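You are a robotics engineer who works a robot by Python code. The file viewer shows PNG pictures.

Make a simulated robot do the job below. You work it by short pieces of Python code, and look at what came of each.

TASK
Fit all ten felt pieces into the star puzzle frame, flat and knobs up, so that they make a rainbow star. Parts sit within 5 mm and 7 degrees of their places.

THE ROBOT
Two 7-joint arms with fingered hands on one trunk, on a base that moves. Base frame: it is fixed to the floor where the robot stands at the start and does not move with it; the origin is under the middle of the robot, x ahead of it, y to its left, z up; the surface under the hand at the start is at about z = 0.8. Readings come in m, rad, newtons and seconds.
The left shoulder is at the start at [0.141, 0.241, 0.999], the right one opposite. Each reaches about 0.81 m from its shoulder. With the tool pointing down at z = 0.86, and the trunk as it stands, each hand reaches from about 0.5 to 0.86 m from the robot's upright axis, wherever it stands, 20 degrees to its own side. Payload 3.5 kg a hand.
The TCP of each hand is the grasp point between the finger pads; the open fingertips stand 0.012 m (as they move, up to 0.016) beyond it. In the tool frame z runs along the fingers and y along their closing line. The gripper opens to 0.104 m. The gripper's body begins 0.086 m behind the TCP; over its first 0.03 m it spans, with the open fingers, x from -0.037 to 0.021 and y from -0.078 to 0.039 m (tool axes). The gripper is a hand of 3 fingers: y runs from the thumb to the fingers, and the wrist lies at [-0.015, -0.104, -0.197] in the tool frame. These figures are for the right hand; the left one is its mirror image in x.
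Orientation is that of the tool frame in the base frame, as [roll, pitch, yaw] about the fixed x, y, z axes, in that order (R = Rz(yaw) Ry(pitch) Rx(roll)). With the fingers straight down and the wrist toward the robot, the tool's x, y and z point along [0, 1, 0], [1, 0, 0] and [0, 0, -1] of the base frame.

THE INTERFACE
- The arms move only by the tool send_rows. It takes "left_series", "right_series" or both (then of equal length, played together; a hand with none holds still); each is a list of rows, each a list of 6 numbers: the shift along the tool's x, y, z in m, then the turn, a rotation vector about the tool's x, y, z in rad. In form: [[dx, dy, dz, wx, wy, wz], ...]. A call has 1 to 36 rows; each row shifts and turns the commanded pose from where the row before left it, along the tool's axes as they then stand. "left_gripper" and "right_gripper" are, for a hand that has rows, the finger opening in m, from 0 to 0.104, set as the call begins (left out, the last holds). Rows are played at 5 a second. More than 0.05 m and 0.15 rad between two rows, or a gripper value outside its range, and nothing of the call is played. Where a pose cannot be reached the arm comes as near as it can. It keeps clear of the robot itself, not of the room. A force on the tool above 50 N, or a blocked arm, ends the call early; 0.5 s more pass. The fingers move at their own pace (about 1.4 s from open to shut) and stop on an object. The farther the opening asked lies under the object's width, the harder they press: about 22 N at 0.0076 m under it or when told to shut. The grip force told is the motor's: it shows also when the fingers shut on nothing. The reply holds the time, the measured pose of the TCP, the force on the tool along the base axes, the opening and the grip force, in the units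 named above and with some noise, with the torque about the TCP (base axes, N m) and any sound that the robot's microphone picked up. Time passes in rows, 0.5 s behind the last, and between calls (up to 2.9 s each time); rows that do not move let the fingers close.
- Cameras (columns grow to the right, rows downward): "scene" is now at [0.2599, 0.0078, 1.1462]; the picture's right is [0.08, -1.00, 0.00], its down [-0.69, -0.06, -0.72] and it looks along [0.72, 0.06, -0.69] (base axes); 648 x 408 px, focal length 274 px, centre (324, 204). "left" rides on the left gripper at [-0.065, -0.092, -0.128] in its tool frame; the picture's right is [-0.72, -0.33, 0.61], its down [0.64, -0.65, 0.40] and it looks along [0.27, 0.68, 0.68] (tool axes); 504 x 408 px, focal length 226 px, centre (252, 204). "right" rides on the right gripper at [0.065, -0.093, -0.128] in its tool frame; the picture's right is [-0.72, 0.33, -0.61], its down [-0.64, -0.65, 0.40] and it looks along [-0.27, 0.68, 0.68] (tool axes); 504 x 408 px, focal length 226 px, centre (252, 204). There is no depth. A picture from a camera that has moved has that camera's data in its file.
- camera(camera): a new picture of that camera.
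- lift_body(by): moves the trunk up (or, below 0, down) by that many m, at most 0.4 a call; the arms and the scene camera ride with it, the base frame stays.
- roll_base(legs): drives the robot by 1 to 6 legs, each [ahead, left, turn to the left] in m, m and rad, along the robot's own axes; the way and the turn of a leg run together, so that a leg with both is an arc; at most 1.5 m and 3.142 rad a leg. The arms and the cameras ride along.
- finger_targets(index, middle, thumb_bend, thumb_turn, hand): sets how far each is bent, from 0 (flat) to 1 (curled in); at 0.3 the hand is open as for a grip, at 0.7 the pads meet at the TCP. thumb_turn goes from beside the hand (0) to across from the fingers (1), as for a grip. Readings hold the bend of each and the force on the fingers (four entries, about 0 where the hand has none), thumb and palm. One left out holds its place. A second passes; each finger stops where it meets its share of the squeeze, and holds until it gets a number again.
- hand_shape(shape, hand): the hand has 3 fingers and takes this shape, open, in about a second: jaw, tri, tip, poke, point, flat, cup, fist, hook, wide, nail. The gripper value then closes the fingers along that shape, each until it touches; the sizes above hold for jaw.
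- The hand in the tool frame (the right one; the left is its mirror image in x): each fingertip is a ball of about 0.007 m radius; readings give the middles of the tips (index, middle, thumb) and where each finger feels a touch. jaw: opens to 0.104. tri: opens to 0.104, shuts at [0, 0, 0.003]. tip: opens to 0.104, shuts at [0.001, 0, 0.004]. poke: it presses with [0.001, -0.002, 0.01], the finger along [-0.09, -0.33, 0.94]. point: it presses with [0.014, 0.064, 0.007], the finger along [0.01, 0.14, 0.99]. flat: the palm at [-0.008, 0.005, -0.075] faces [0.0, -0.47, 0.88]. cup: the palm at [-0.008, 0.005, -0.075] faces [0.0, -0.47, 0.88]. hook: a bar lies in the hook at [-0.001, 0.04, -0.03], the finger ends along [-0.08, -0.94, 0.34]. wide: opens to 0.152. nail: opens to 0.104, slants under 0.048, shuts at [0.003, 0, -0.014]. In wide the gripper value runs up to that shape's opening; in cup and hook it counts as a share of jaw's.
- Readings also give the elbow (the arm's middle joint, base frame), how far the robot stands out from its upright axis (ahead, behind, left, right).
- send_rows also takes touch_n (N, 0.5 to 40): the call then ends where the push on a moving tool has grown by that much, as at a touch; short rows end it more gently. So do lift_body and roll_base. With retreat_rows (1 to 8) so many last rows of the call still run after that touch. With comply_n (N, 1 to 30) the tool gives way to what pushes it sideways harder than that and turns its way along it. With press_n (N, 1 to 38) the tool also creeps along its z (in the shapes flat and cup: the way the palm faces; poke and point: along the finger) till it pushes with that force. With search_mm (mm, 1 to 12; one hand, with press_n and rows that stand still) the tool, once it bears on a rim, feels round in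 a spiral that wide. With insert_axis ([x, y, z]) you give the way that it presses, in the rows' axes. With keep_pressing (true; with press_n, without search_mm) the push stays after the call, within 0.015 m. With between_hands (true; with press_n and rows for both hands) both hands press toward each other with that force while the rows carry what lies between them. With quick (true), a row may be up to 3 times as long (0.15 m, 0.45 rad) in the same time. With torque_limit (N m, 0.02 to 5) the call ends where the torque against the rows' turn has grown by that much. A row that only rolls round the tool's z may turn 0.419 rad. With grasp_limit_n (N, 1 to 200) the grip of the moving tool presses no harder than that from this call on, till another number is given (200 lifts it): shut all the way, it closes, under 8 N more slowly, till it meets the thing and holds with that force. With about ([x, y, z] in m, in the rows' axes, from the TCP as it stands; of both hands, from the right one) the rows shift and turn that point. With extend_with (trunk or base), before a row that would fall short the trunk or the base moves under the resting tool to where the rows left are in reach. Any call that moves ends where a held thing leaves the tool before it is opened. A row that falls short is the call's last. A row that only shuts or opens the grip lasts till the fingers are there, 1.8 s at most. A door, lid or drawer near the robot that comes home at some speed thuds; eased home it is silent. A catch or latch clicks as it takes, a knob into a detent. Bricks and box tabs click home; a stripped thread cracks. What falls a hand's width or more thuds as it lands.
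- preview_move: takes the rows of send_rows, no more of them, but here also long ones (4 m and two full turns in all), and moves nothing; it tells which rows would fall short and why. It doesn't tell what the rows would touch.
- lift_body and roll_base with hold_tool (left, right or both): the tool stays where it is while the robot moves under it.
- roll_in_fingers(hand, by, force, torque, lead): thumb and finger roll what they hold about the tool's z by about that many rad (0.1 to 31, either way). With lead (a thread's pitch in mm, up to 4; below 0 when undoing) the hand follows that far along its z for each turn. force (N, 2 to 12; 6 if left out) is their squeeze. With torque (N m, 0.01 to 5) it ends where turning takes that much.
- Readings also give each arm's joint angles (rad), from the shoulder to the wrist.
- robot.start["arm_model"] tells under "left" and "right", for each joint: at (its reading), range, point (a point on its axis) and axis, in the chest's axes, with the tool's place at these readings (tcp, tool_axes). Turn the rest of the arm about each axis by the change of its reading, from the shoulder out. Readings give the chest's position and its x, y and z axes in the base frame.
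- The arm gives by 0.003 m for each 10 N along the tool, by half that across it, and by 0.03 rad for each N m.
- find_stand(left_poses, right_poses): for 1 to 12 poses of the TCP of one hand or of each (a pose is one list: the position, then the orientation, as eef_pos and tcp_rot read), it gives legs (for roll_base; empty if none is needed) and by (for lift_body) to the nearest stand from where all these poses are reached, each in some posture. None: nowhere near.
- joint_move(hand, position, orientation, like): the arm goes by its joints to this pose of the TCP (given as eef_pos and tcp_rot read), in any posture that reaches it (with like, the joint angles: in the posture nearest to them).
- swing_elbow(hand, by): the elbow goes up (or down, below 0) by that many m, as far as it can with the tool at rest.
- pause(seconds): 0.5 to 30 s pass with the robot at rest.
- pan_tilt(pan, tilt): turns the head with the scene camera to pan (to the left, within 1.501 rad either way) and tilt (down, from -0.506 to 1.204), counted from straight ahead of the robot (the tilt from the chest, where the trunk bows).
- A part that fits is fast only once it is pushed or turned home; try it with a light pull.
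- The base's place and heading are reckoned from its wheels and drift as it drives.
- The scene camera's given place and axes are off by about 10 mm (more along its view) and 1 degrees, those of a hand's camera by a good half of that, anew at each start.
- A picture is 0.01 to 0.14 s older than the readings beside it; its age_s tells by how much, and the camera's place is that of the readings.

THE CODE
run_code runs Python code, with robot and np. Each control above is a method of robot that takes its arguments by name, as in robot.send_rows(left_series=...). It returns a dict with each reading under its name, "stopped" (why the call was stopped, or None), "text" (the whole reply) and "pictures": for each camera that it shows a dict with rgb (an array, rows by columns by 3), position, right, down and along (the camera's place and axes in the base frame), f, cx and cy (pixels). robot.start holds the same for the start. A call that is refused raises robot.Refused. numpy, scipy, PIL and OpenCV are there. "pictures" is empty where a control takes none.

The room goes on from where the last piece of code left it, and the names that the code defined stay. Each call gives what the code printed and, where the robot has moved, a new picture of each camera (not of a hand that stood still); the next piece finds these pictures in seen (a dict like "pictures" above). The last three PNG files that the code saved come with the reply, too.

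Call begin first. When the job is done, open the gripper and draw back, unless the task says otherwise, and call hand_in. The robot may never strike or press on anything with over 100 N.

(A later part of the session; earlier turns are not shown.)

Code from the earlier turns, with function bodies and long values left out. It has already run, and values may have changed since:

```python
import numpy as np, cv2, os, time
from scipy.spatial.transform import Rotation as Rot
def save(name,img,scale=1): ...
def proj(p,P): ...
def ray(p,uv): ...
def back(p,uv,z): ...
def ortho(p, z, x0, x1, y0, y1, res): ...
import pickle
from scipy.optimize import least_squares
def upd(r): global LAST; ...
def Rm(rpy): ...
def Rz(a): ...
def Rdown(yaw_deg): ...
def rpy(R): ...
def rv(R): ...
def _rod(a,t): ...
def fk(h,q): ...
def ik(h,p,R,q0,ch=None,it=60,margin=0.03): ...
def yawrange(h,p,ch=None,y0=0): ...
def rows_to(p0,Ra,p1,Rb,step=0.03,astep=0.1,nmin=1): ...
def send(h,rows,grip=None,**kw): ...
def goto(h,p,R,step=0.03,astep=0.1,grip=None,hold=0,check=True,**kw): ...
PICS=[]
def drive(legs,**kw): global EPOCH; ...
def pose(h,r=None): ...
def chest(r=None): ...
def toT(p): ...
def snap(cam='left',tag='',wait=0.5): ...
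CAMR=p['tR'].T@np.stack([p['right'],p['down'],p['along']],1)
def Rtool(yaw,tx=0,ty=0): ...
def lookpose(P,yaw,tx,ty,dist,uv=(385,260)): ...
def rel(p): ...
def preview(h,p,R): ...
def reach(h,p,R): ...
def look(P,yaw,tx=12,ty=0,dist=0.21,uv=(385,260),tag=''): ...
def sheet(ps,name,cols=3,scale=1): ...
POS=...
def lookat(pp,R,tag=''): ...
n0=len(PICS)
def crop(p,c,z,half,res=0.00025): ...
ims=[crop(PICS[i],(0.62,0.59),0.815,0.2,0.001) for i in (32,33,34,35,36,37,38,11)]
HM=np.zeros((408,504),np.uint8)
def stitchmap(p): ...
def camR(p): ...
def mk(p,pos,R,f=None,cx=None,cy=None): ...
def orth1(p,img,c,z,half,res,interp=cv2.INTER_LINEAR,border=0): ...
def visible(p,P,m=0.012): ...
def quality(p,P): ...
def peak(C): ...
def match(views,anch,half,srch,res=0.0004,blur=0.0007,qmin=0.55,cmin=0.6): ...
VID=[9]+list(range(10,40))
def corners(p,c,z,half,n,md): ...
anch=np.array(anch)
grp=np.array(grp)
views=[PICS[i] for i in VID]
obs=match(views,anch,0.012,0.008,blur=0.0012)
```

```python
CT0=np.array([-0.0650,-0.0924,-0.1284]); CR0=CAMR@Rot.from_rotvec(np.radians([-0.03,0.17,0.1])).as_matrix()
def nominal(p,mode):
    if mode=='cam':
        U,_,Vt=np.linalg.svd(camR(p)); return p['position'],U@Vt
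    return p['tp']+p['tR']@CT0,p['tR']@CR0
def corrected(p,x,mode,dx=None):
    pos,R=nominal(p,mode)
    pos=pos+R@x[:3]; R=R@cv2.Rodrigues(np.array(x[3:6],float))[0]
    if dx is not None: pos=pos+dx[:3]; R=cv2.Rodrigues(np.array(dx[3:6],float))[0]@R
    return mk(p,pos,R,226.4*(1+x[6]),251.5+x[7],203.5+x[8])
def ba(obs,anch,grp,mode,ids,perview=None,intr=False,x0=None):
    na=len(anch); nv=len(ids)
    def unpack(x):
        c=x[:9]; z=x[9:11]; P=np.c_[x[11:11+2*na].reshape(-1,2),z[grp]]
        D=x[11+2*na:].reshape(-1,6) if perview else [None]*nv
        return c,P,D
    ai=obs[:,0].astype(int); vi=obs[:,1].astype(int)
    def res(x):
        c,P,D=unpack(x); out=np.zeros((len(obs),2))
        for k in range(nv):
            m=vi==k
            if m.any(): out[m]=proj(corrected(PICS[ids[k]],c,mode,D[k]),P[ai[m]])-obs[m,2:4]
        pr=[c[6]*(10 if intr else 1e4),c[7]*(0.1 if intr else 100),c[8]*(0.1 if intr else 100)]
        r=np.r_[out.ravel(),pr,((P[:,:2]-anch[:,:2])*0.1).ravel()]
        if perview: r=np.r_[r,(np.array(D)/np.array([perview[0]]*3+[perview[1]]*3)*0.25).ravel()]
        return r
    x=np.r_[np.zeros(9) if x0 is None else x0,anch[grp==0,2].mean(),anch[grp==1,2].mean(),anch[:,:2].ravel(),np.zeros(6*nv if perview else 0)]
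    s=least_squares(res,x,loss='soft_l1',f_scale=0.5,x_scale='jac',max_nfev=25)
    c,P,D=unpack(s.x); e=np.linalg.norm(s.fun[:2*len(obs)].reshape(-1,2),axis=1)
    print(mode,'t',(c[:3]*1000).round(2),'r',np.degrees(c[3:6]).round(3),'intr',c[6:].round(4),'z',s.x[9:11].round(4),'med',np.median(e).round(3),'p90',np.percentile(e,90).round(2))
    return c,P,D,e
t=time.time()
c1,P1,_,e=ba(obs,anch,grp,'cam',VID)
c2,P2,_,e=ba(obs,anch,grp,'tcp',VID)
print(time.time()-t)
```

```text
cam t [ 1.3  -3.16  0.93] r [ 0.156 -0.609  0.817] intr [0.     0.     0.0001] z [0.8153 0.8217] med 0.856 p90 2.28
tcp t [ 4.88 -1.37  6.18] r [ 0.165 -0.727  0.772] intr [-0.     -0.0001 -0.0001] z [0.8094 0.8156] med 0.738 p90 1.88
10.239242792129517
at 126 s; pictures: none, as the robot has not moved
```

```python
t=time.time()
c,P,D,e=ba(obs,anch,grp,'tcp',VID,perview=(0.001,0.003),x0=c2)
for it in range(2):
    views=[corrected(PICS[i],c,'tcp',D[k]) for k,i in enumerate(VID)]
    anch=P.copy()
    obs=match(views,anch,0.010,0.003,res=0.0003,blur=0.0008,qmin=0.4,cmin=0.6)
    print(len(obs))
    c,P,D,e=ba(obs,anch,grp,'tcp',VID,perview=(0.001,0.003),x0=c,intr=True)
    print(np.std(D[:,:3],0)*1000,np.degrees(np.std(D[:,3:],0)))
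good=e<1.0
for mode in('cam','tcp'):
    ba(obs[good],anch,grp,mode,VID,intr=False,x0=c)
    ba(obs[good],anch,grp,mode,VID,intr=True,x0=c)
print(time.time()-t)
```

```text
tcp t [ 2.22 -1.56  4.86] r [ 0.154 -0.406  0.598] intr [-0. -0. -0.] z [0.8108 0.8173] med 0.197 p90 0.53
208
tcp t [ 4.53 -1.68  6.89] r [ 0.036 -0.558  0.654] intr [ 0.0015 -0.1467 -0.4845] z [0.8079 0.8139] med 0.141 p90 0.36
[0.77882086 0.53985352 0.81235282] [0.17480475 0.10670853 0.11534995]
226
tcp t [ 4.57 -1.87  7.12] r [-0.059 -0.498  0.751] intr [ 0.0019 -0.1704 -0.2998] z [0.8077 0.8139] med 0.128 p90 0.36
[0.79883807 0.54978479 0.87218417] [0.20088522 0.10624897 0.10074183]
cam t [ 1.4  -3.78  2.56] r [-0.054 -0.453  0.871] intr [0.     0.0001 0.0001] z [0.8143 0.8206] med 0.802 p90 1.74
cam t [ 1.23 -3.68  1.61] r [-0.117 -0.415  0.87 ] intr [ 0.005  -0.0361  0.3795] z [0.8143 0.8205] med 0.805 p90 1.76
tcp t [ 4.77 -1.81  6.78] r [ 0.044 -0.651  0.77 ] intr [ 0.      0.     -0.0001] z [0.8093 0.8153] med 0.702 p90 1.5
tcp t [ 4.42 -2.14  5.32] r [ 0.186 -0.787  0.76 ] intr [ 0.0056 -0.848  -0.9529] z [0.8094 0.8153] med 0.68 p90 1.52
83.06755208969116
at 126 s; pictures: none, as the robot has not moved
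```

```python
CAL=c.copy(); ANCH=P.copy(); DV={i:D[k] for k,i in enumerate(VID)}
V={i:corrected(PICS[i],CAL,'tcp',DV[i]) for i in VID}
ZP=0.8077; ZF=0.8139
def orgb(p,c,z,half,res=0.00025): return orth1(p,np.ascontiguousarray(p['rgb']),c,z,half,res,cv2.INTER_CUBIC)
POS=dict(green1=(0.483,0.320),blue=(0.597,0.318),green2=(0.517,0.172),yellow1=(0.47,0.055),yellow2=(0.466,-0.06),red2=(0.69,0.042),teal=(0.725,-0.072),orange=(0.785,0.185),red1=(0.795,0.36),purple=(0.83,0.70))
BEST=dict(green1=15,blue=12,green2=18,yellow1=22,yellow2=20,red2=24,teal=25,orange=27,red1=31,purple=35)
ims=[orgb(V[BEST[n]],POS[n],ZP,0.085,0.00025) for n in('green2','yellow2','teal','orange')]
sheet(ims,'a.png',2)
ims=[orgb(V[BEST[n]],POS[n],ZP,0.06,0.00025) for n in('green1','blue','yellow1','red2','red1','purple')]
sheet(ims,'b.png',3)
save('c.png',orgb(V[33],(0.62,0.59),ZF,0.19,0.00033))
```

```text
at 126 s; pictures: a.png, b.png, c.png
```

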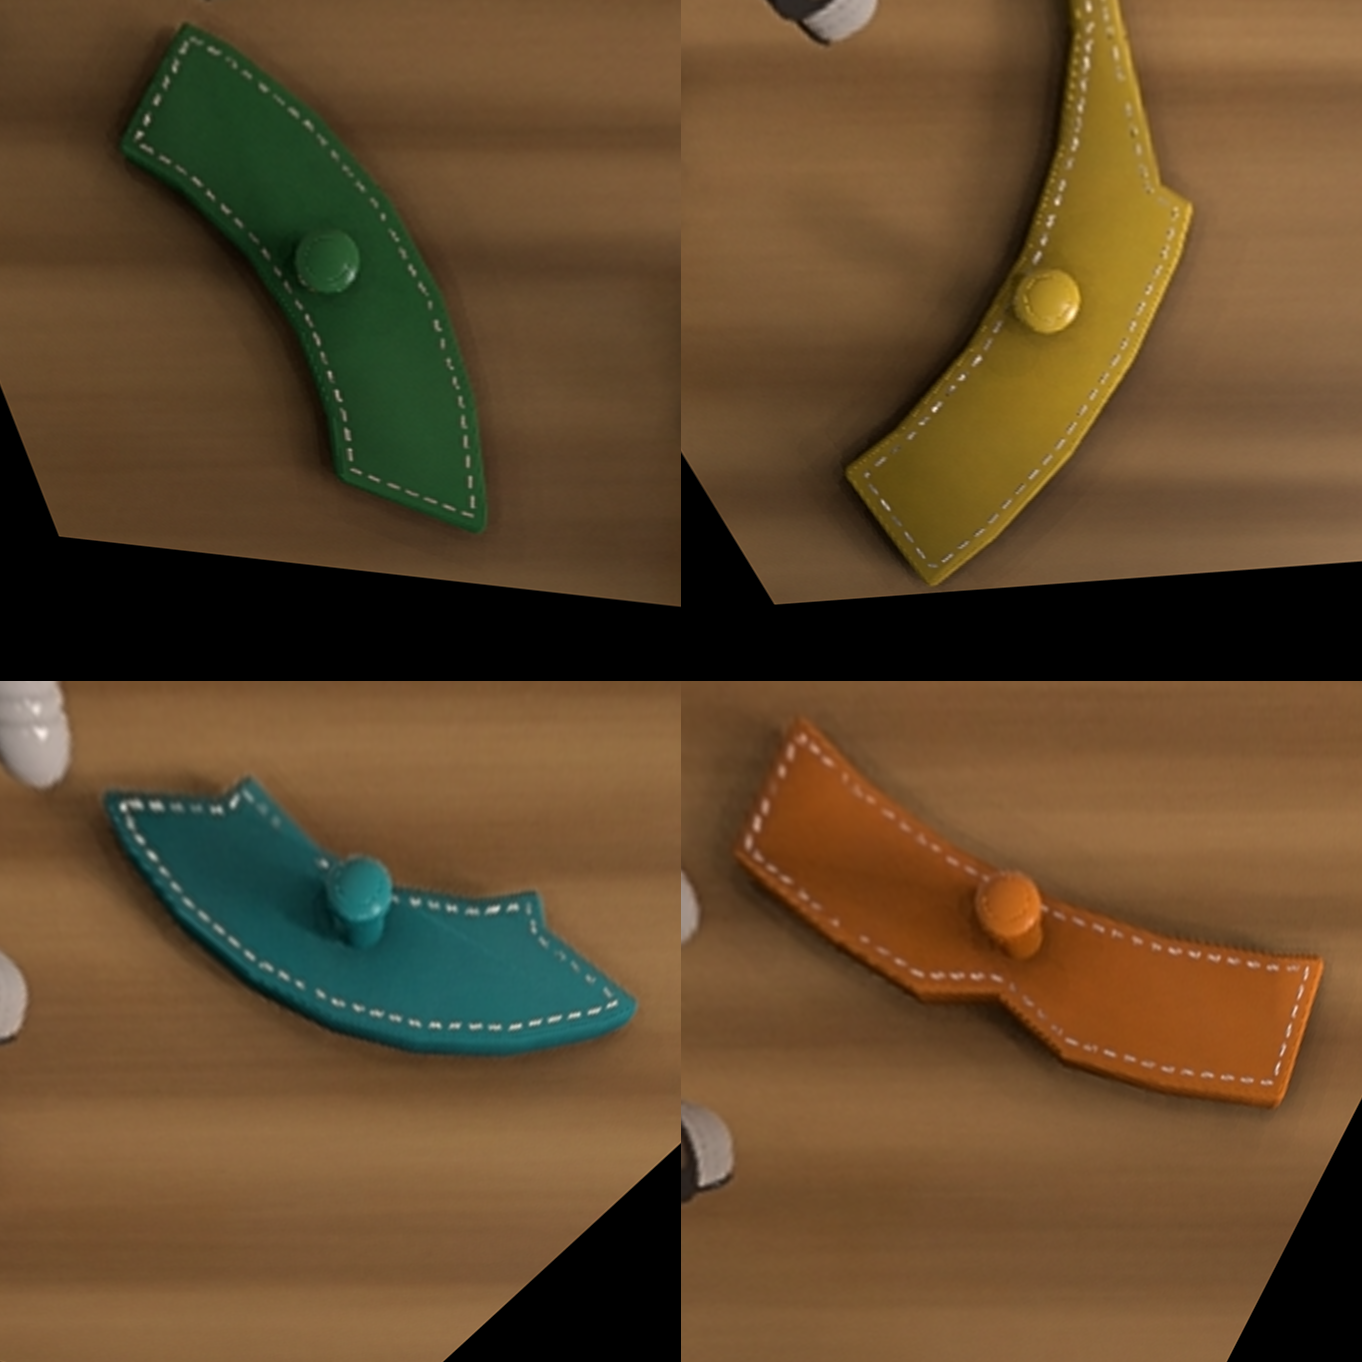

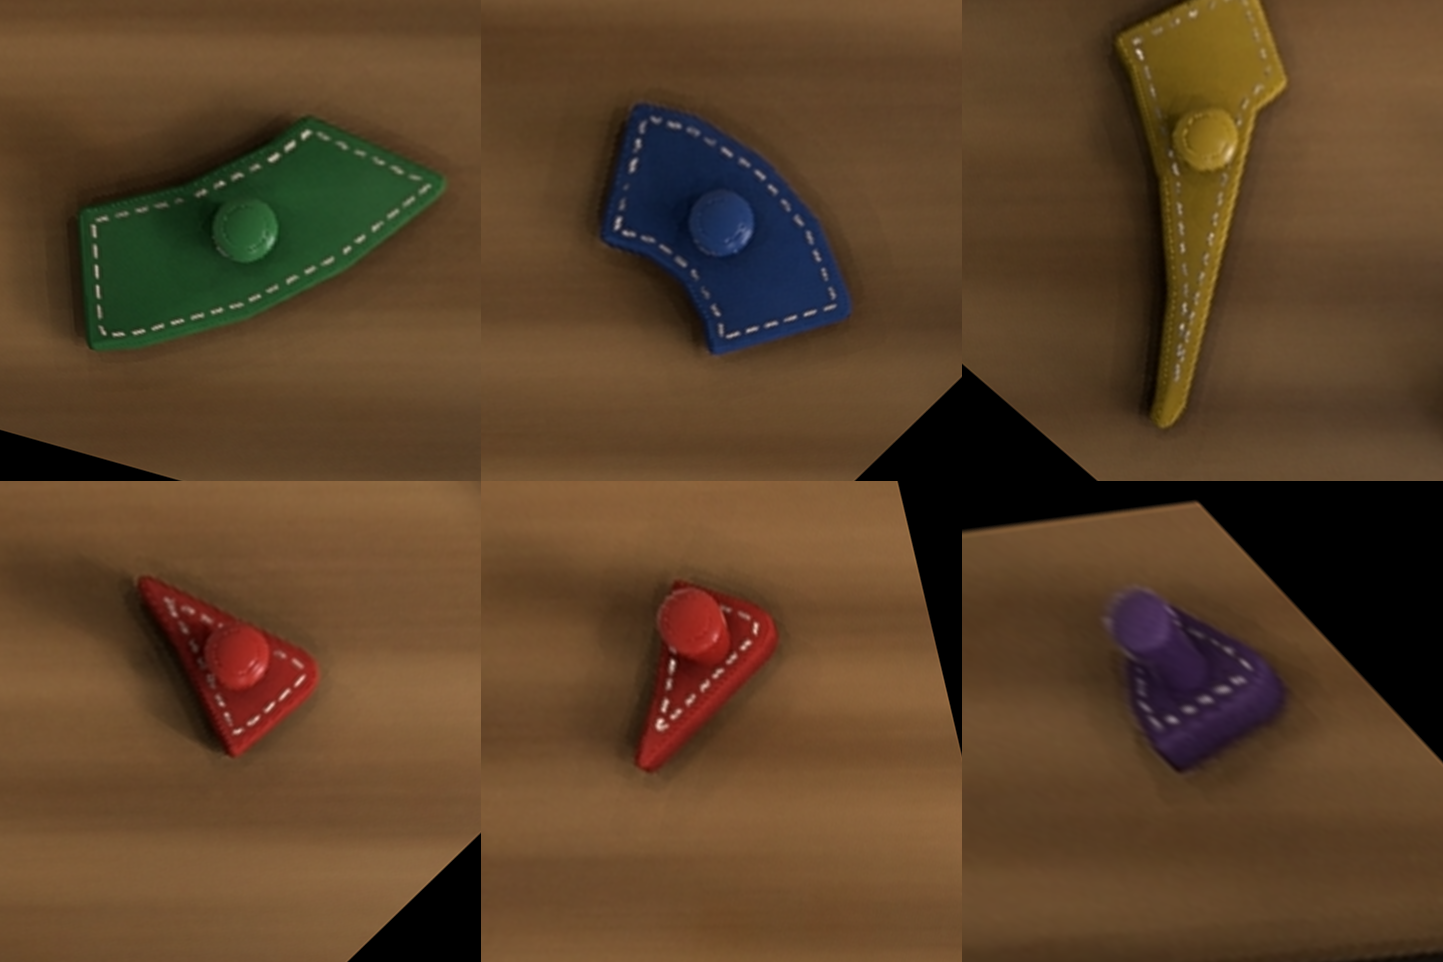

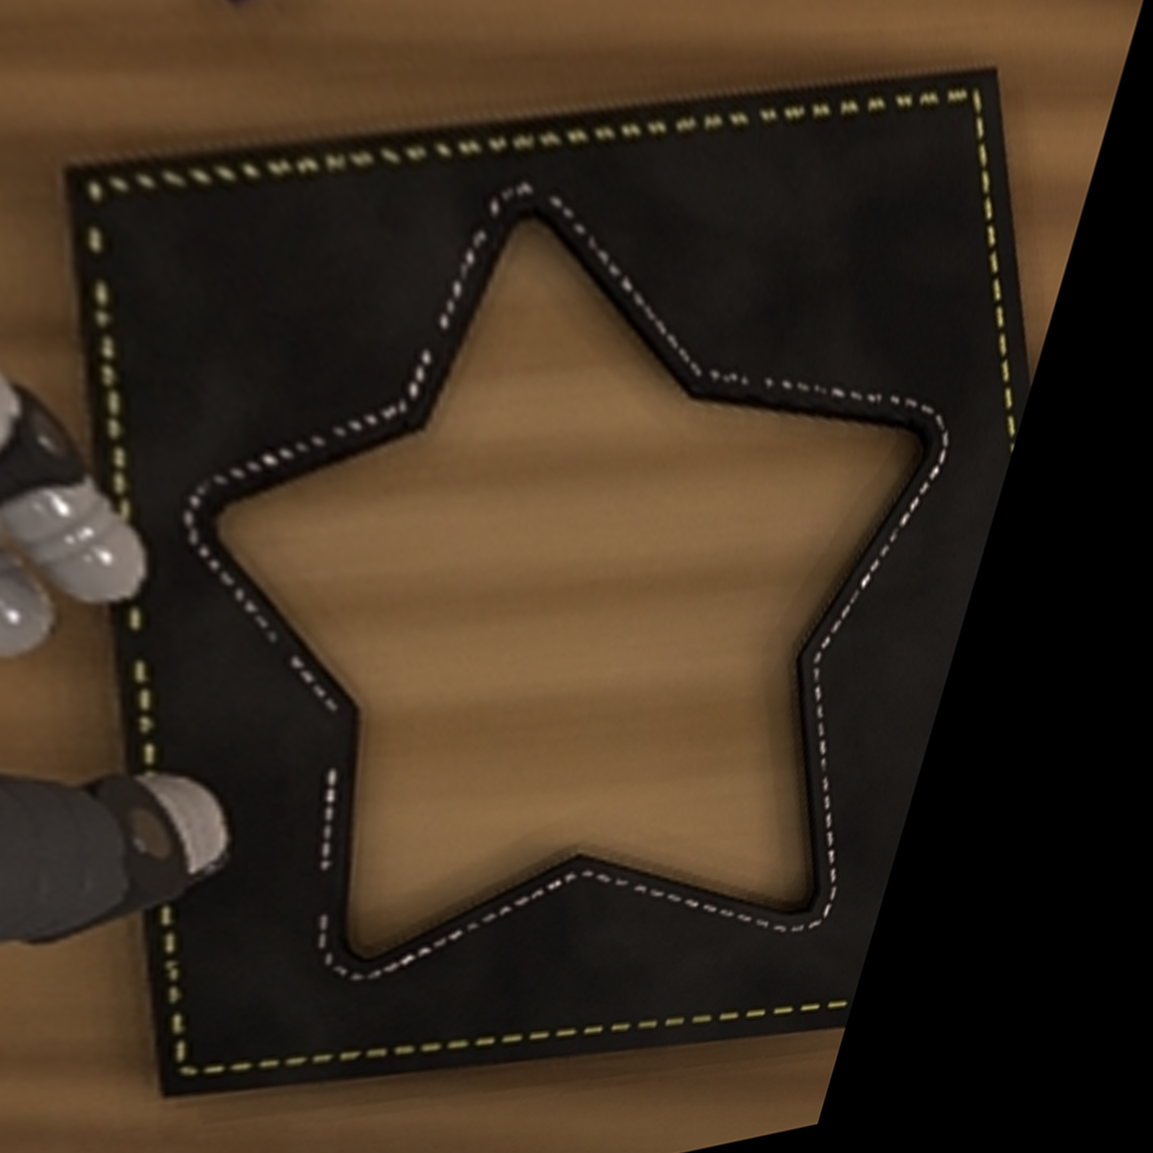

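```python
def chroma(rgb):
    f=rgb.astype(np.float32)+2; return f/f.sum(-1,keepdims=True)
COL={}
for n,off in dict(green1=(0,0.02),blue=(-0.02,-0.012),green2=(0.045,0.025),yellow1=(0.049,0),yellow2=(-0.035,0.02),red2=(0.004,-0.008),teal=(0.01,0.025),orange=(-0.003,-0.04),red1=(0.02,0.008),purple=(0.015,0.005)).items():
    v=V[BEST[n]]; uv=proj(v,[POS[n][0]+off[0],POS[n][1]+off[1],ZP]).round().astype(int)
    px=v['rgb'][uv[1]-1:uv[1]+2,uv[0]-1:uv[0]+2].reshape(-1,3); COL[n]=np.median(chroma(px),0); print(n,np.median(px,0),COL[n].round(3))
WOOD=np.median(chroma(V[12]['rgb'][100:200,380:480]).reshape(-1,3),0); print(WOOD)
def score(n,rgb):
    ch=chroma(rgb); d=COL[n]-WOOD
    return ((ch-WOOD)@d)/(d@d)
def carve(n,ids,half=0.11,res=0.00025,zs=(0.8012,0.8065)):
    M=None
    for i in ids:
        v=V[i]; s=score(n,v['rgb']).astype(np.float32); s[HM>0]=1
        for z in zs:
            m=orth1(v,s,POS[n],z,half,res,cv2.INTER_CUBIC,border=1)
            M=m if M is None else np.minimum(M,m)
    B=(M>0.5).astype(np.uint8)
    B=cv2.morphologyEx(B,cv2.MORPH_CLOSE,np.ones((5,5),np.uint8))
    cs,_=cv2.findContours(B,cv2.RETR_EXTERNAL,cv2.CHAIN_APPROX_NONE); N=int(round(half/res))
    cs=[x for x in cs if cv2.contourArea(x)>3000]
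    cb=max(cs,key=lambda x:cv2.pointPolygonTest(x,(N,N),True))[:,0]
    return np.c_[POS[n][0]-(cb[:,1]-N)*res,POS[n][1]-(cb[:,0]-N)*res],M
USE=dict(green1=[15,16],blue=[10,11,12,13,14],green2=[17,18,15],yellow1=[19,22,23],yellow2=[20,21,22],red2=[24,25,26],teal=[25,26],orange=[27,29],red1=[30,31],purple=[35,38,39])
CON={}
def draw(img,poly,c,half,res,col=(255,255,255),th=1,closed=True):
    N=int(round(half/res)); q=np.c_[(c[1]-poly[:,1])/res+N,(c[0]-poly[:,0])/res+N]
    cv2.polylines(img,[(q*16).round().astype(np.int32)],closed,col,th,cv2.LINE_AA,4)
ims=[]
for n in POS:
    CON[n],M=carve(n,USE[n])
    cc=(CON[n].max(0)+CON[n].min(0))/2
    im=orgb(V[BEST[n]],cc,ZP,0.085,0.0005); draw(im,CON[n],cc,0.085,0.0005); ims.append(im)
sheet(ims,'a.png',4)
```

```text
green1 [27. 61. 30.] [0.234 0.508 0.258]
blue [28. 40. 70.] [0.229 0.294 0.481]
green2 [28. 60. 30.] [0.236 0.504 0.26 ]
yellow1 [124.  94.  25.] [0.504 0.387 0.108]
yellow2 [112.  86.  24.] [0.5   0.387 0.114]
red2 [139.  72.  62.] [0.505 0.265 0.229]
teal [31. 29. 19.] [0.393 0.365 0.241]
orange [152.  80.  26.] [0.583 0.311 0.106]
red1 [148.  37.  29.] [0.683 0.178 0.138]
purple [49. 29. 61.] [0.352 0.214 0.433]
[0.4600939  0.3318584  0.20779221]
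at 126 s; pictures: a.png
```

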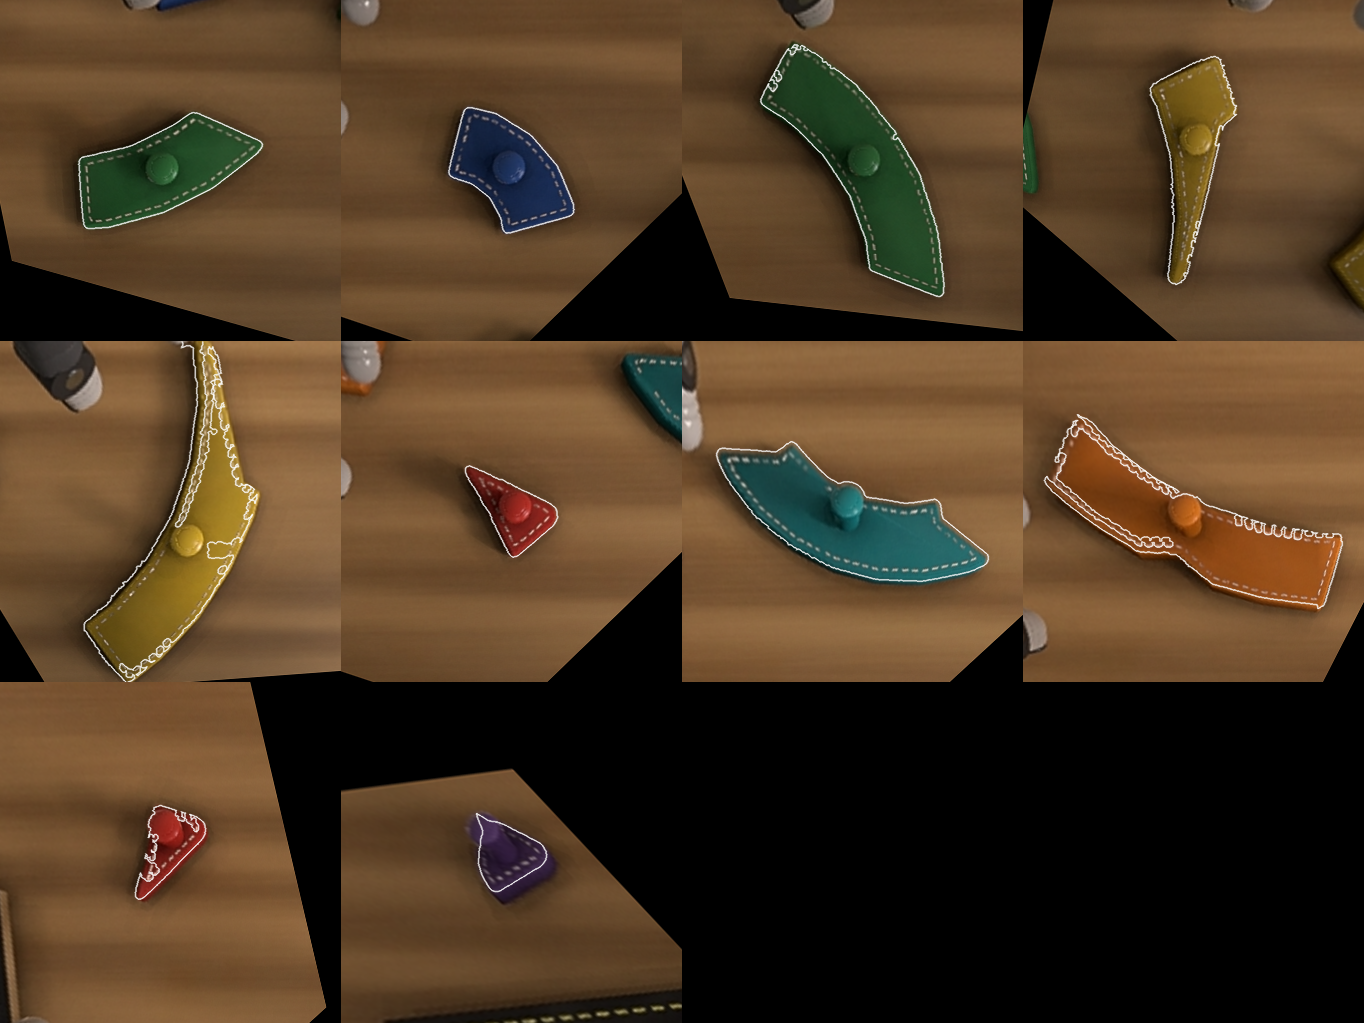

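```python
from scipy import ndimage as ndi
COL['red2']=COL['red1'].copy()
v=V[25]; uv=proj(v,[0.715,-0.105,ZP]).round().astype(int); px=v['rgb'][uv[1]-1:uv[1]+2,uv[0]-1:uv[0]+2].reshape(-1,3); COL['teal']=np.median(chroma(px),0); print(np.median(px,0))
def carve(n,ids,half=0.11,res=0.00025,zs=(0.8012,0.8065)):
    B=None
    for i in ids:
        v=V[i]; s=score(n,v['rgb']).astype(np.float32); s[HM>0]=1
        for z in zs:
            m=(orth1(v,s,POS[n],z,half,res,cv2.INTER_CUBIC,border=1)>0.45).astype(np.uint8)
            m=cv2.morphologyEx(m,cv2.MORPH_CLOSE,cv2.getStructuringElement(cv2.MORPH_ELLIPSE,(21,21)))
            B=m if B is None else np.minimum(B,m)
    cs,_=cv2.findContours(B,cv2.RETR_EXTERNAL,cv2.CHAIN_APPROX_NONE); N=int(round(half/res))
    cs=[x for x in cs if cv2.contourArea(x)>3000]
    cb=max(cs,key=lambda x:cv2.pointPolygonTest(x,(N,N),True))
    cb=cv2.approxPolyDP(cb,2.5,True)[:,0]
    return np.c_[POS[n][0]-(cb[:,1]-N)*res,POS[n][1]-(cb[:,0]-N)*res]
USE['yellow2']=[20,21]
def area(p): return 0.5*np.sum(p[:,0]*np.roll(p[:,1],-1)-p[:,1]*np.roll(p[:,0],-1))
ims=[]
for n in POS:
    CON[n]=carve(n,USE[n])
    if area(CON[n])<0: CON[n]=CON[n][::-1]
    cc=(CON[n].max(0)+CON[n].min(0))/2
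    im=orgb(V[BEST[n]],cc,ZP,0.09,0.0005); draw(im,CON[n],cc,0.09,0.0005); ims.append(im)
    print(n,len(CON[n]),round(area(CON[n])*1e6))
sheet(ims,'a.png',4)
# cavity
def samp(img,uv): return cv2.remap(img,uv[...,0].astype(np.float32),uv[...,1].astype(np.float32),cv2.INTER_LINEAR,borderMode=cv2.BORDER_REPLICATE)
cv=np.array([(530,197),(695,395),(937,432),(800,655),(815,918),(580,857),(346,968),(357,710),(198,518),(422,422)])
STAR=np.c_[0.62-(cv[:,1]-576)*0.00033,0.59-(cv[:,0]-576)*0.00033]
if area(STAR)<0: STAR=STAR[::-1]
def cav_edges(v,star,zt,zb,w=3.0):
    g=v['rgb'].astype(np.float32)[...,0]; out=[]
    for k in range(10):
        a,b=star[k],star[(k+1)%10]; L=np.linalg.norm(b-a); t=(b-a)/L; nrm=np.array([-t[1],t[0]])  # inward
        for s in np.arange(0.012,L-0.012,0.003):
            q=a+t*s; bottom=nrm@(v['position'][:2]-q)>0
            P=np.r_[q,zb if bottom else zt]
            if not visible(v,P,0.005): continue
            u0=proj(v,P); ut=proj(v,P+np.r_[t,0]*1e-3)-u0; un=proj(v,P+np.r_[nrm,0]*1e-3)-u0
            ut/=np.linalg.norm(ut); un=un-ut*(un@ut); sc=np.linalg.norm(un); un/=sc
            if sc<0.45: continue
            xs=np.arange(-w,w+.01,0.25)
            pr=samp(g,u0+xs[:,None,None]*un+np.array([-1,0,1])[None,:,None]*ut).mean(1)
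            d=np.gradient(ndi.gaussian_filter1d(pr,2)); j=d.argmax()
            if j<3 or j>len(xs)-4 or d[j]<2: continue
            dj=(d[j-1]-d[j+1])/(2*(d[j-1]-2*d[j]+d[j+1]))
            out.append((k,bottom,sc,*(u0+(xs[j]+dj*0.25)*un)))
    return np.array(out)
zt,zb=ZF,ZF-0.008
FV=[32,33,34,35,36,37,38,39,11,10]
for it in range(3):
    E={i:cav_edges(V[i],STAR,zt,zb,4 if it==0 else 2.5) for i in FV}
    def res(x):
        st=x[:20].reshape(10,2); o=[]
        T=np.roll(st,-1,0)-st; T/=np.linalg.norm(T,axis=1)[:,None]; Nn=np.c_[-T[:,1],T[:,0]]
        for i,e in E.items():
            if len(e)==0: continue
            k=e[:,0].astype(int); z=np.where(e[:,1]>0,x[21],x[20])[:,None]
            q=back(V[i],e[:,3:5],z)[:,:2]
            o.append(((q-st[k])*Nn[k]).sum(1)*1000*e[:,2])
        return np.concatenate(o)
    s=least_squares(res,np.r_[STAR.ravel(),zt,zb],loss='soft_l1',f_scale=0.3,x_scale=1e-3)
    STAR=s.x[:20].reshape(10,2); zt,zb=s.x[20:]
    print(len(s.fun),np.std(s.fun).round(3),zt,zb)
cen=STAR.mean(0); print(cen,area(STAR)*1e6)
for q in STAR: print((q*1000).round(1),round(np.linalg.norm(q-cen)*1000,1),round(np.degrees(np.arctan2(*(q-cen)[::-1])),1))
```

```text
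[83. 60. 35.]
green1 16 3057
blue 17 2317
green2 20 4749
yellow1 22 2513
yellow2 53 13550
red2 14 896
teal 341 14275
orange 31 5487
red1 17 849
purple 13 832
1367 0.273 0.812707093992445 0.8069558370883481
1472 0.115 0.8127160166054539 0.8069524258860157
1472 0.114 0.812715314149486 0.8069524917697439
[0.61110741 0.59398627] 32037.463264435377
[672.  642.3] 77.7 38.4
[642.4 718.1] 128.0 75.8
[577.7 664.2] 77.8 115.4
[488.2 669.3] 144.1 148.5
[528.5 589.3] 82.7 -176.8
[506.2 509.8] 134.5 -141.3
[594.1 517.1] 78.7 -102.5
[670.4 468.7] 138.6 -64.7
[682.1 552.7] 82.1 -30.2
[749.5 608.4] 139.2 5.9
at 126 s; pictures: a.png
```

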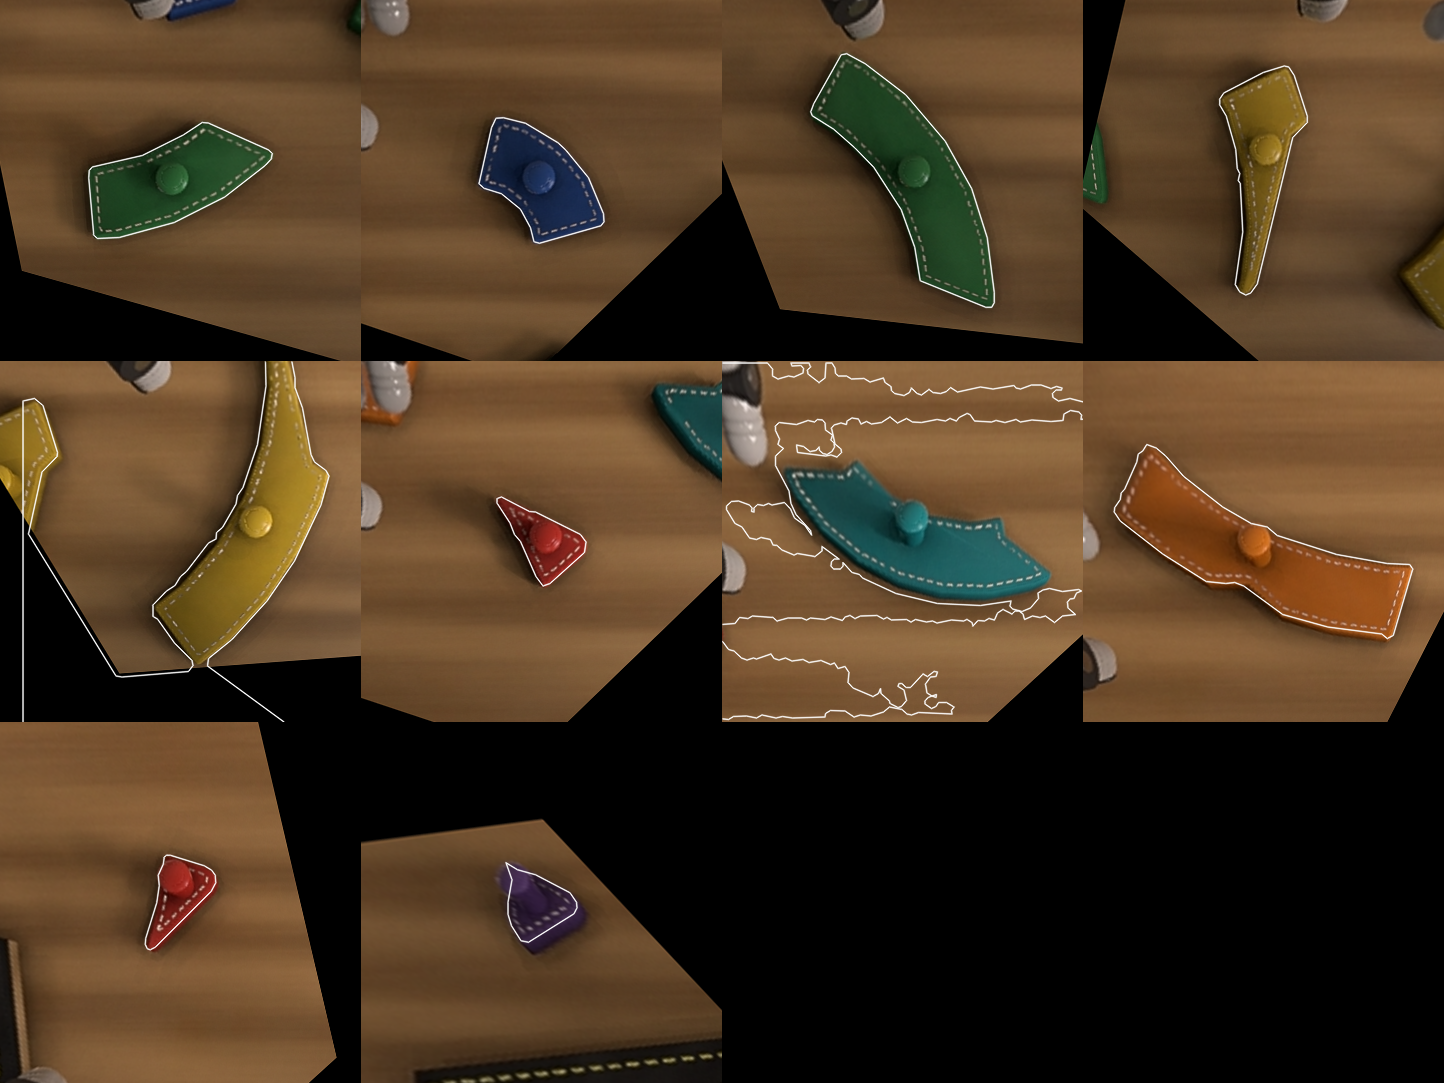

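```python
v=V[25]; uv=proj(v,[0.72,-0.105,ZP]); 
px=v['rgb'][192:196,372:378].reshape(-1,3); print(np.median(px,0)); COL['teal']=np.median(chroma(px),0)
def carve(n,ids,half=0.12,res=0.00025,zs=(0.8012,0.8065)):
    B=None; Seen=None
    for i in ids:
        v=V[i]; s=score(n,v['rgb']).astype(np.float32); s[HM>0]=1
        for z in zs:
            m=(orth1(v,s,POS[n],z,half,res,cv2.INTER_CUBIC,border=1)>0.45).astype(np.uint8)
            m=cv2.morphologyEx(m,cv2.MORPH_CLOSE,cv2.getStructuringElement(cv2.MORPH_ELLIPSE,(15,15)))
            sn=orth1(v,(1-HM).astype(np.float32),POS[n],z,half,res)>0.5
            B=m if B is None else np.minimum(B,m); Seen=sn if Seen is None else Seen|sn
    B=B*Seen.astype(np.uint8)
    B=cv2.morphologyEx(B,cv2.MORPH_OPEN,np.ones((3,3),np.uint8))
    cs,_=cv2.findContours(B,cv2.RETR_EXTERNAL,cv2.CHAIN_APPROX_NONE); N=int(round(half/res))
    cs=[x for x in cs if cv2.contourArea(x)>3000]
    cb=max(cs,key=lambda x:cv2.pointPolygonTest(x,(N,N),True))
    cb=cv2.approxPolyDP(cb,2.5,True)[:,0]
    o=np.c_[POS[n][0]-(cb[:,1]-N)*res,POS[n][1]-(cb[:,0]-N)*res]
    return o if area(o)>0 else o[::-1]
CON['teal']=carve('teal',[25,26]); CON['yellow2']=carve('yellow2',[20,21,22])
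def showpoly(n,poly,vi=None,res=0.00022,label=True):
    cc=(poly.max(0)+poly.min(0))/2; half=(poly.max(0)-poly.min(0)).max()/2+0.008
    im=orgb(V[vi or BEST[n]],cc,ZP,half,res); draw(im,poly,cc,half,res); N=int(round(half/res))
    if label:
        for k,q in enumerate(poly): cv2.putText(im,str(k),(int((cc[1]-q[1])/res+N)+3,int((cc[0]-q[0])/res+N)),0,0.45,(0,255,255),1)
    return im
def pack(ims,name,W=1500):
    rows=[];cur=[];w=0
    for im in ims:
        if w+im.shape[1]>W and cur: rows.append(cur);cur=[];w=0
        cur.append(im);w+=im.shape[1]
    rows.append(cur); out=[]
    for r in rows:
        h=max(i.shape[0] for i in r); row=np.zeros((h,W,3),np.uint8);x=0
        for i in r: row[:i.shape[0],x:x+i.shape[1]]=i; x+=i.shape[1]
        out.append(row)
    save(name,np.vstack(out))
pack([showpoly(n,CON[n]) for n in('yellow2','teal','orange','green2')],'a.png',1600)
pack([showpoly(n,CON[n],res=0.00018) for n in('yellow1','green1','blue','red1','red2','purple')],'b.png',1600)
```

```text
[34. 97. 99.]
at 126 s; pictures: a.png, b.png
```

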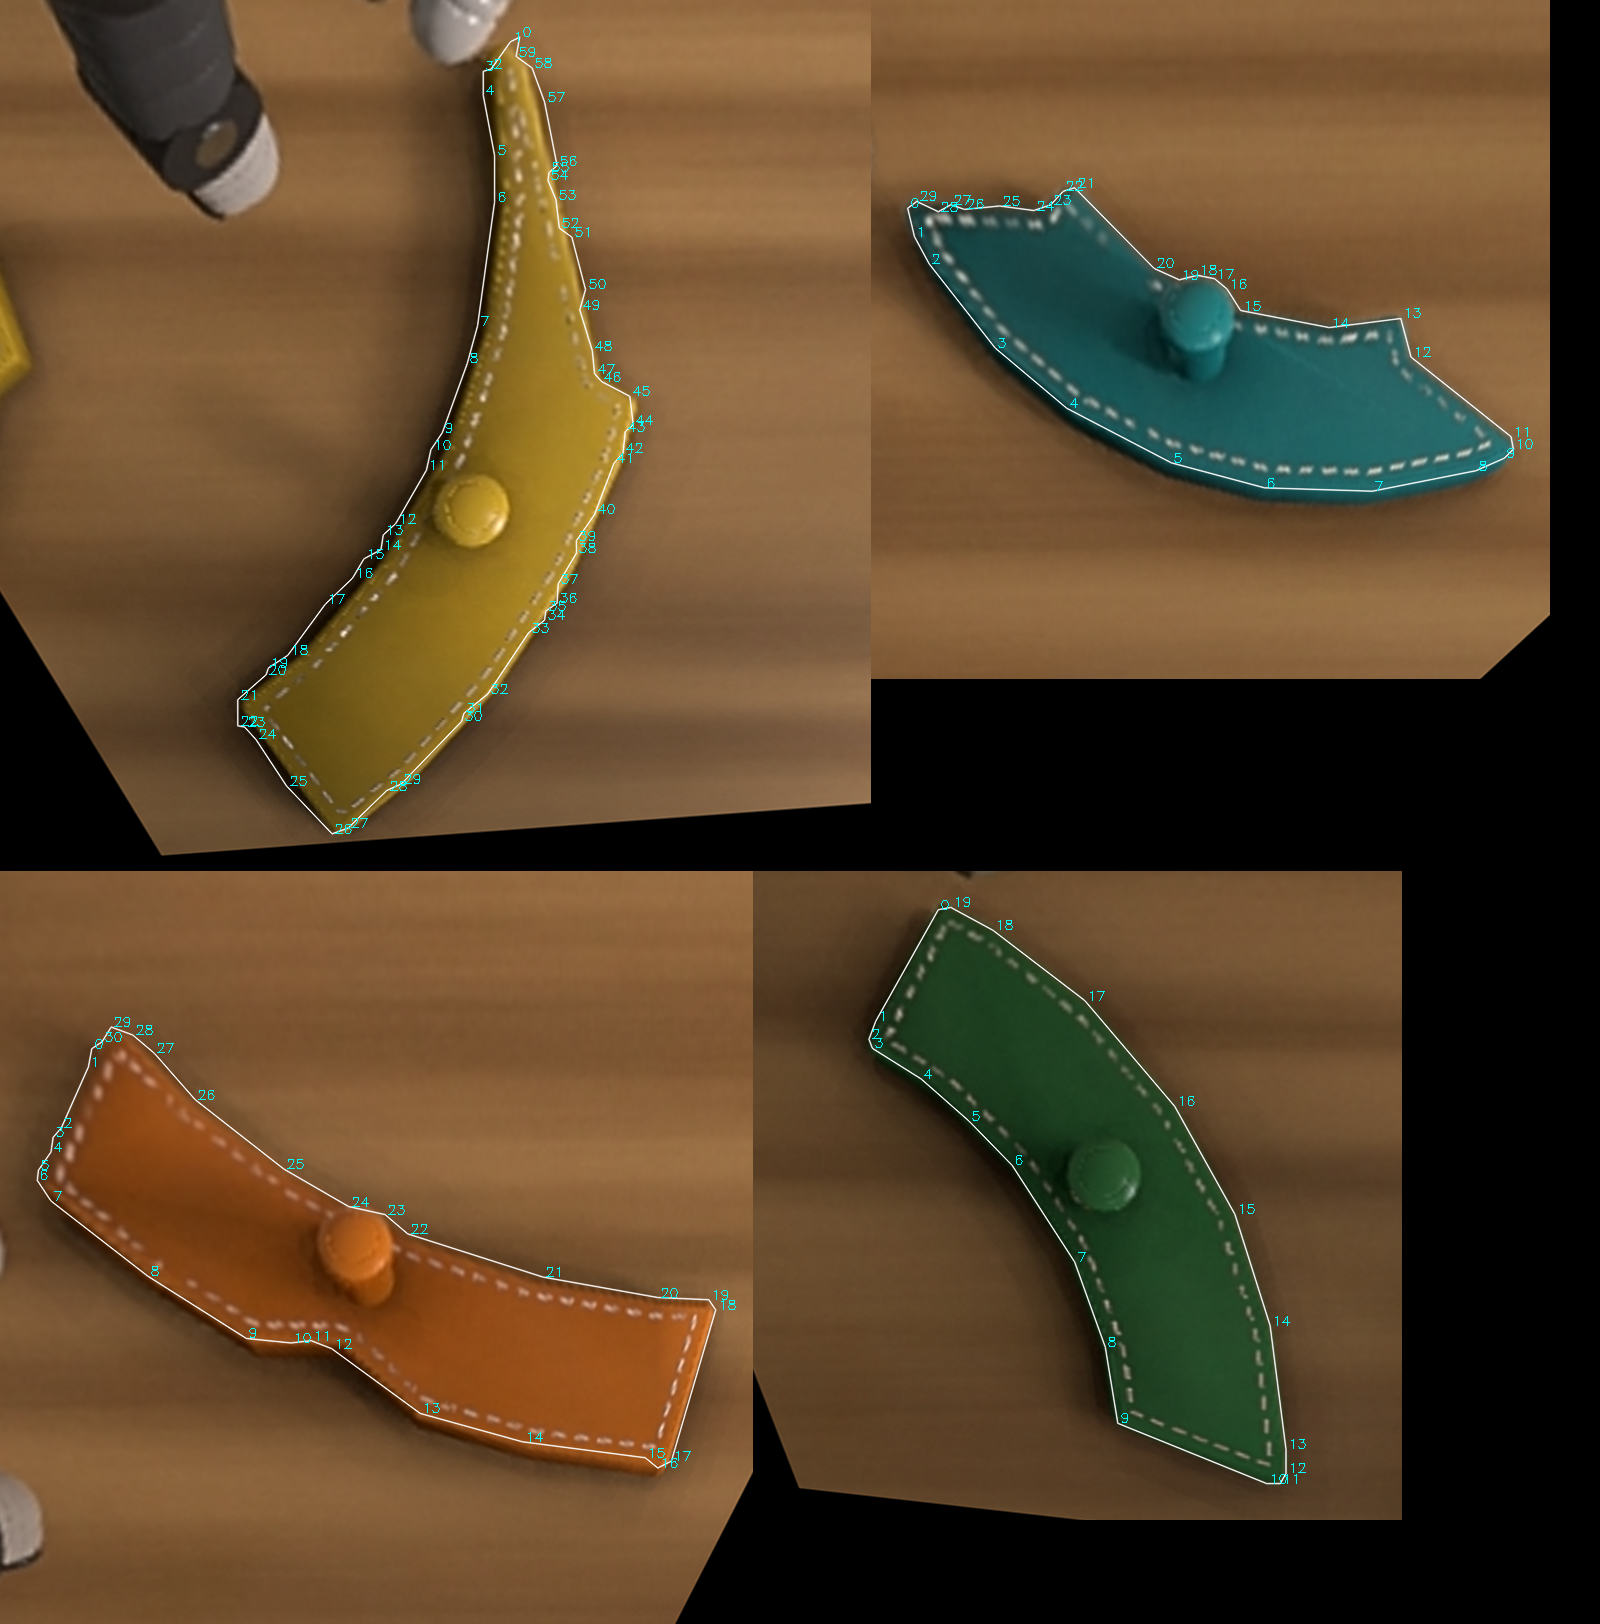

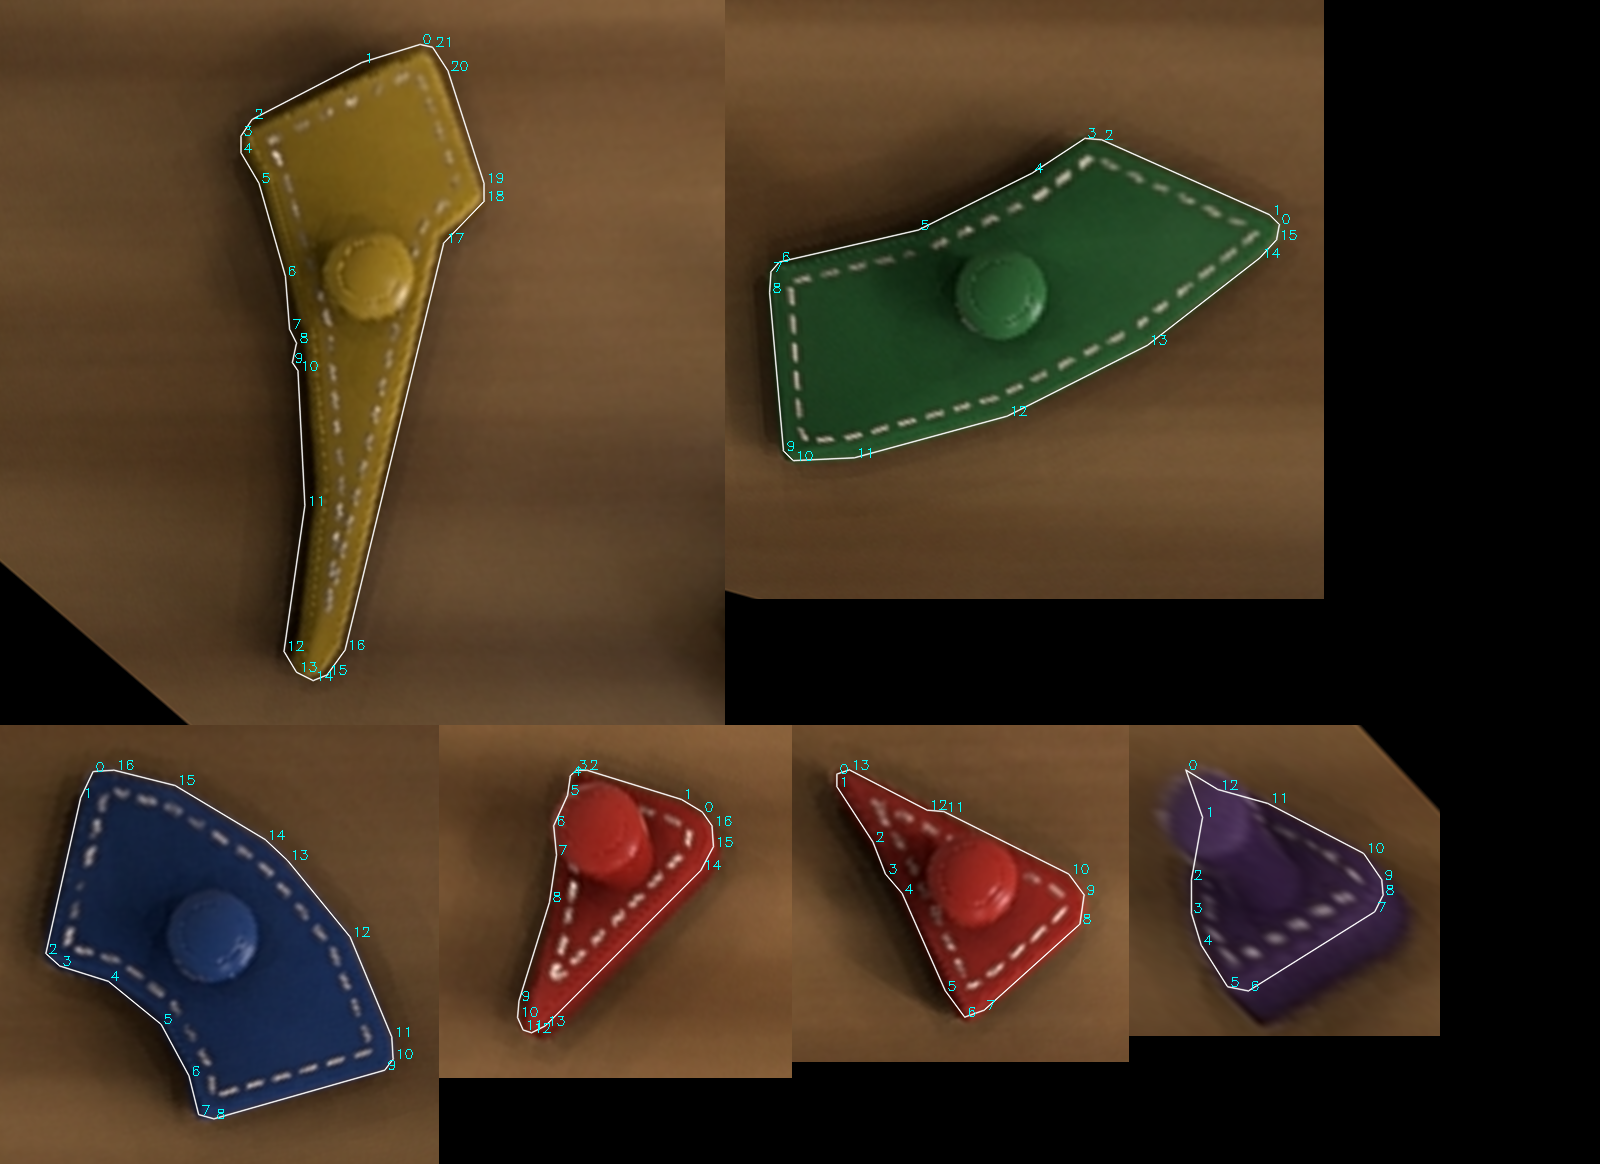

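```python
def whitemap(p):
    if 'wm' not in p:
        g=p['rgb'].astype(np.float32); g=0.5*g.min(-1)+0.5*g.mean(-1)
        th=cv2.morphologyEx(g,cv2.MORPH_TOPHAT,cv2.getStructuringElement(cv2.MORPH_ELLIPSE,(5,5)))
        p['wm']=np.clip(th-4,0,None)
        if 'id' in p: PICS[p['id']]['wm']=p['wm']
    return p['wm']
def sdpoly(P,poly):
    a=poly; b=np.roll(poly,-1,0); d=b-a
    w=P[:,None,:]-a[None]; t=np.clip((w*d).sum(-1)/((d*d).sum(-1)+1e-18),0,1)
    dist=np.linalg.norm(w-t[...,None]*d,axis=-1).min(1)
    y=P[:,1:2]; cr=((a[:,1]>y)!=(b[:,1]>y))&(P[:,0:1]<a[:,0]+(y-a[:,1])*d[:,0]/(d[:,1]+1e-18))
    return np.where(cr.sum(1)%2==1,-dist,dist)
def dashes(v,c,z,half,res=0.0002,thr=5,sig=0.0005):
    I=cv2.GaussianBlur(orth1(v,whitemap(v)*(1-HM),c,z,half,res,cv2.INTER_CUBIC),(0,0),sig/res)
    mx=ndi.maximum_filter(I,size=int(0.0026/res)|1); ii,jj=np.where((I==mx)&(I>thr)); N=int(round(half/res)); o=[]
    r=int(0.0012/res)
    for i,j in zip(ii,jj):
        if min(i,j)<r or max(i,j)>=I.shape[0]-r: continue
        w=np.clip(I[i-r:i+r+1,j-r:j+r+1]-0.5*I[i,j],0,None); k=np.arange(-r,r+1)
        o.append((c[0]-(i+(w.sum(1)@k)/w.sum()-N)*res,c[1]-(j+(w.sum(0)@k)/w.sum()-N)*res,I[i,j]))
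    return np.array(o).reshape(-1,3)
USE2=dict(green1=[15,16],blue=[10,11,12,13,14],green2=[17,18],yellow1=[19,22,23],yellow2=[20,21],red2=[24,25,26],teal=[25,26],orange=[27,29],red1=[30,31],purple=[35,38])
DS={};ims=[]
for n in POS:
    cc=(CON[n].max(0)+CON[n].min(0))/2; half=(CON[n].max(0)-CON[n].min(0)).max()/2+0.006; res=0.00025
    im=orgb(V[BEST[n]],cc,ZP,half,res); N=int(round(half/res)); L=[]
    for k,i in enumerate(USE2[n]):
        d=dashes(V[i],cc,ZP,half); sd=sdpoly(d[:,:2],CON[n]); d=d[(sd<-0.0012)&(sd>-0.0058)]
        L.append(np.c_[d,np.full(len(d),i)])
        for q in d: cv2.circle(im,(int(round(((cc[1]-q[1])/res+N)*16)),int(round(((cc[0]-q[0])/res+N)*16))),24,[(255,0,0),(0,255,255),(255,0,255),(0,255,0),(255,255,0)][k],-1,cv2.LINE_AA,4)
    DS[n]=np.vstack(L); ims.append(im)
pack([ims[i] for i in(4,7,6,2,3,0)],'a.png',1500); pack([cv2.resize(ims[i],None,fx=1.5,fy=1.5) for i in(1,5,8,9)],'b.png',1600)
```

```text
at 126 s; pictures: a.png, b.png
```

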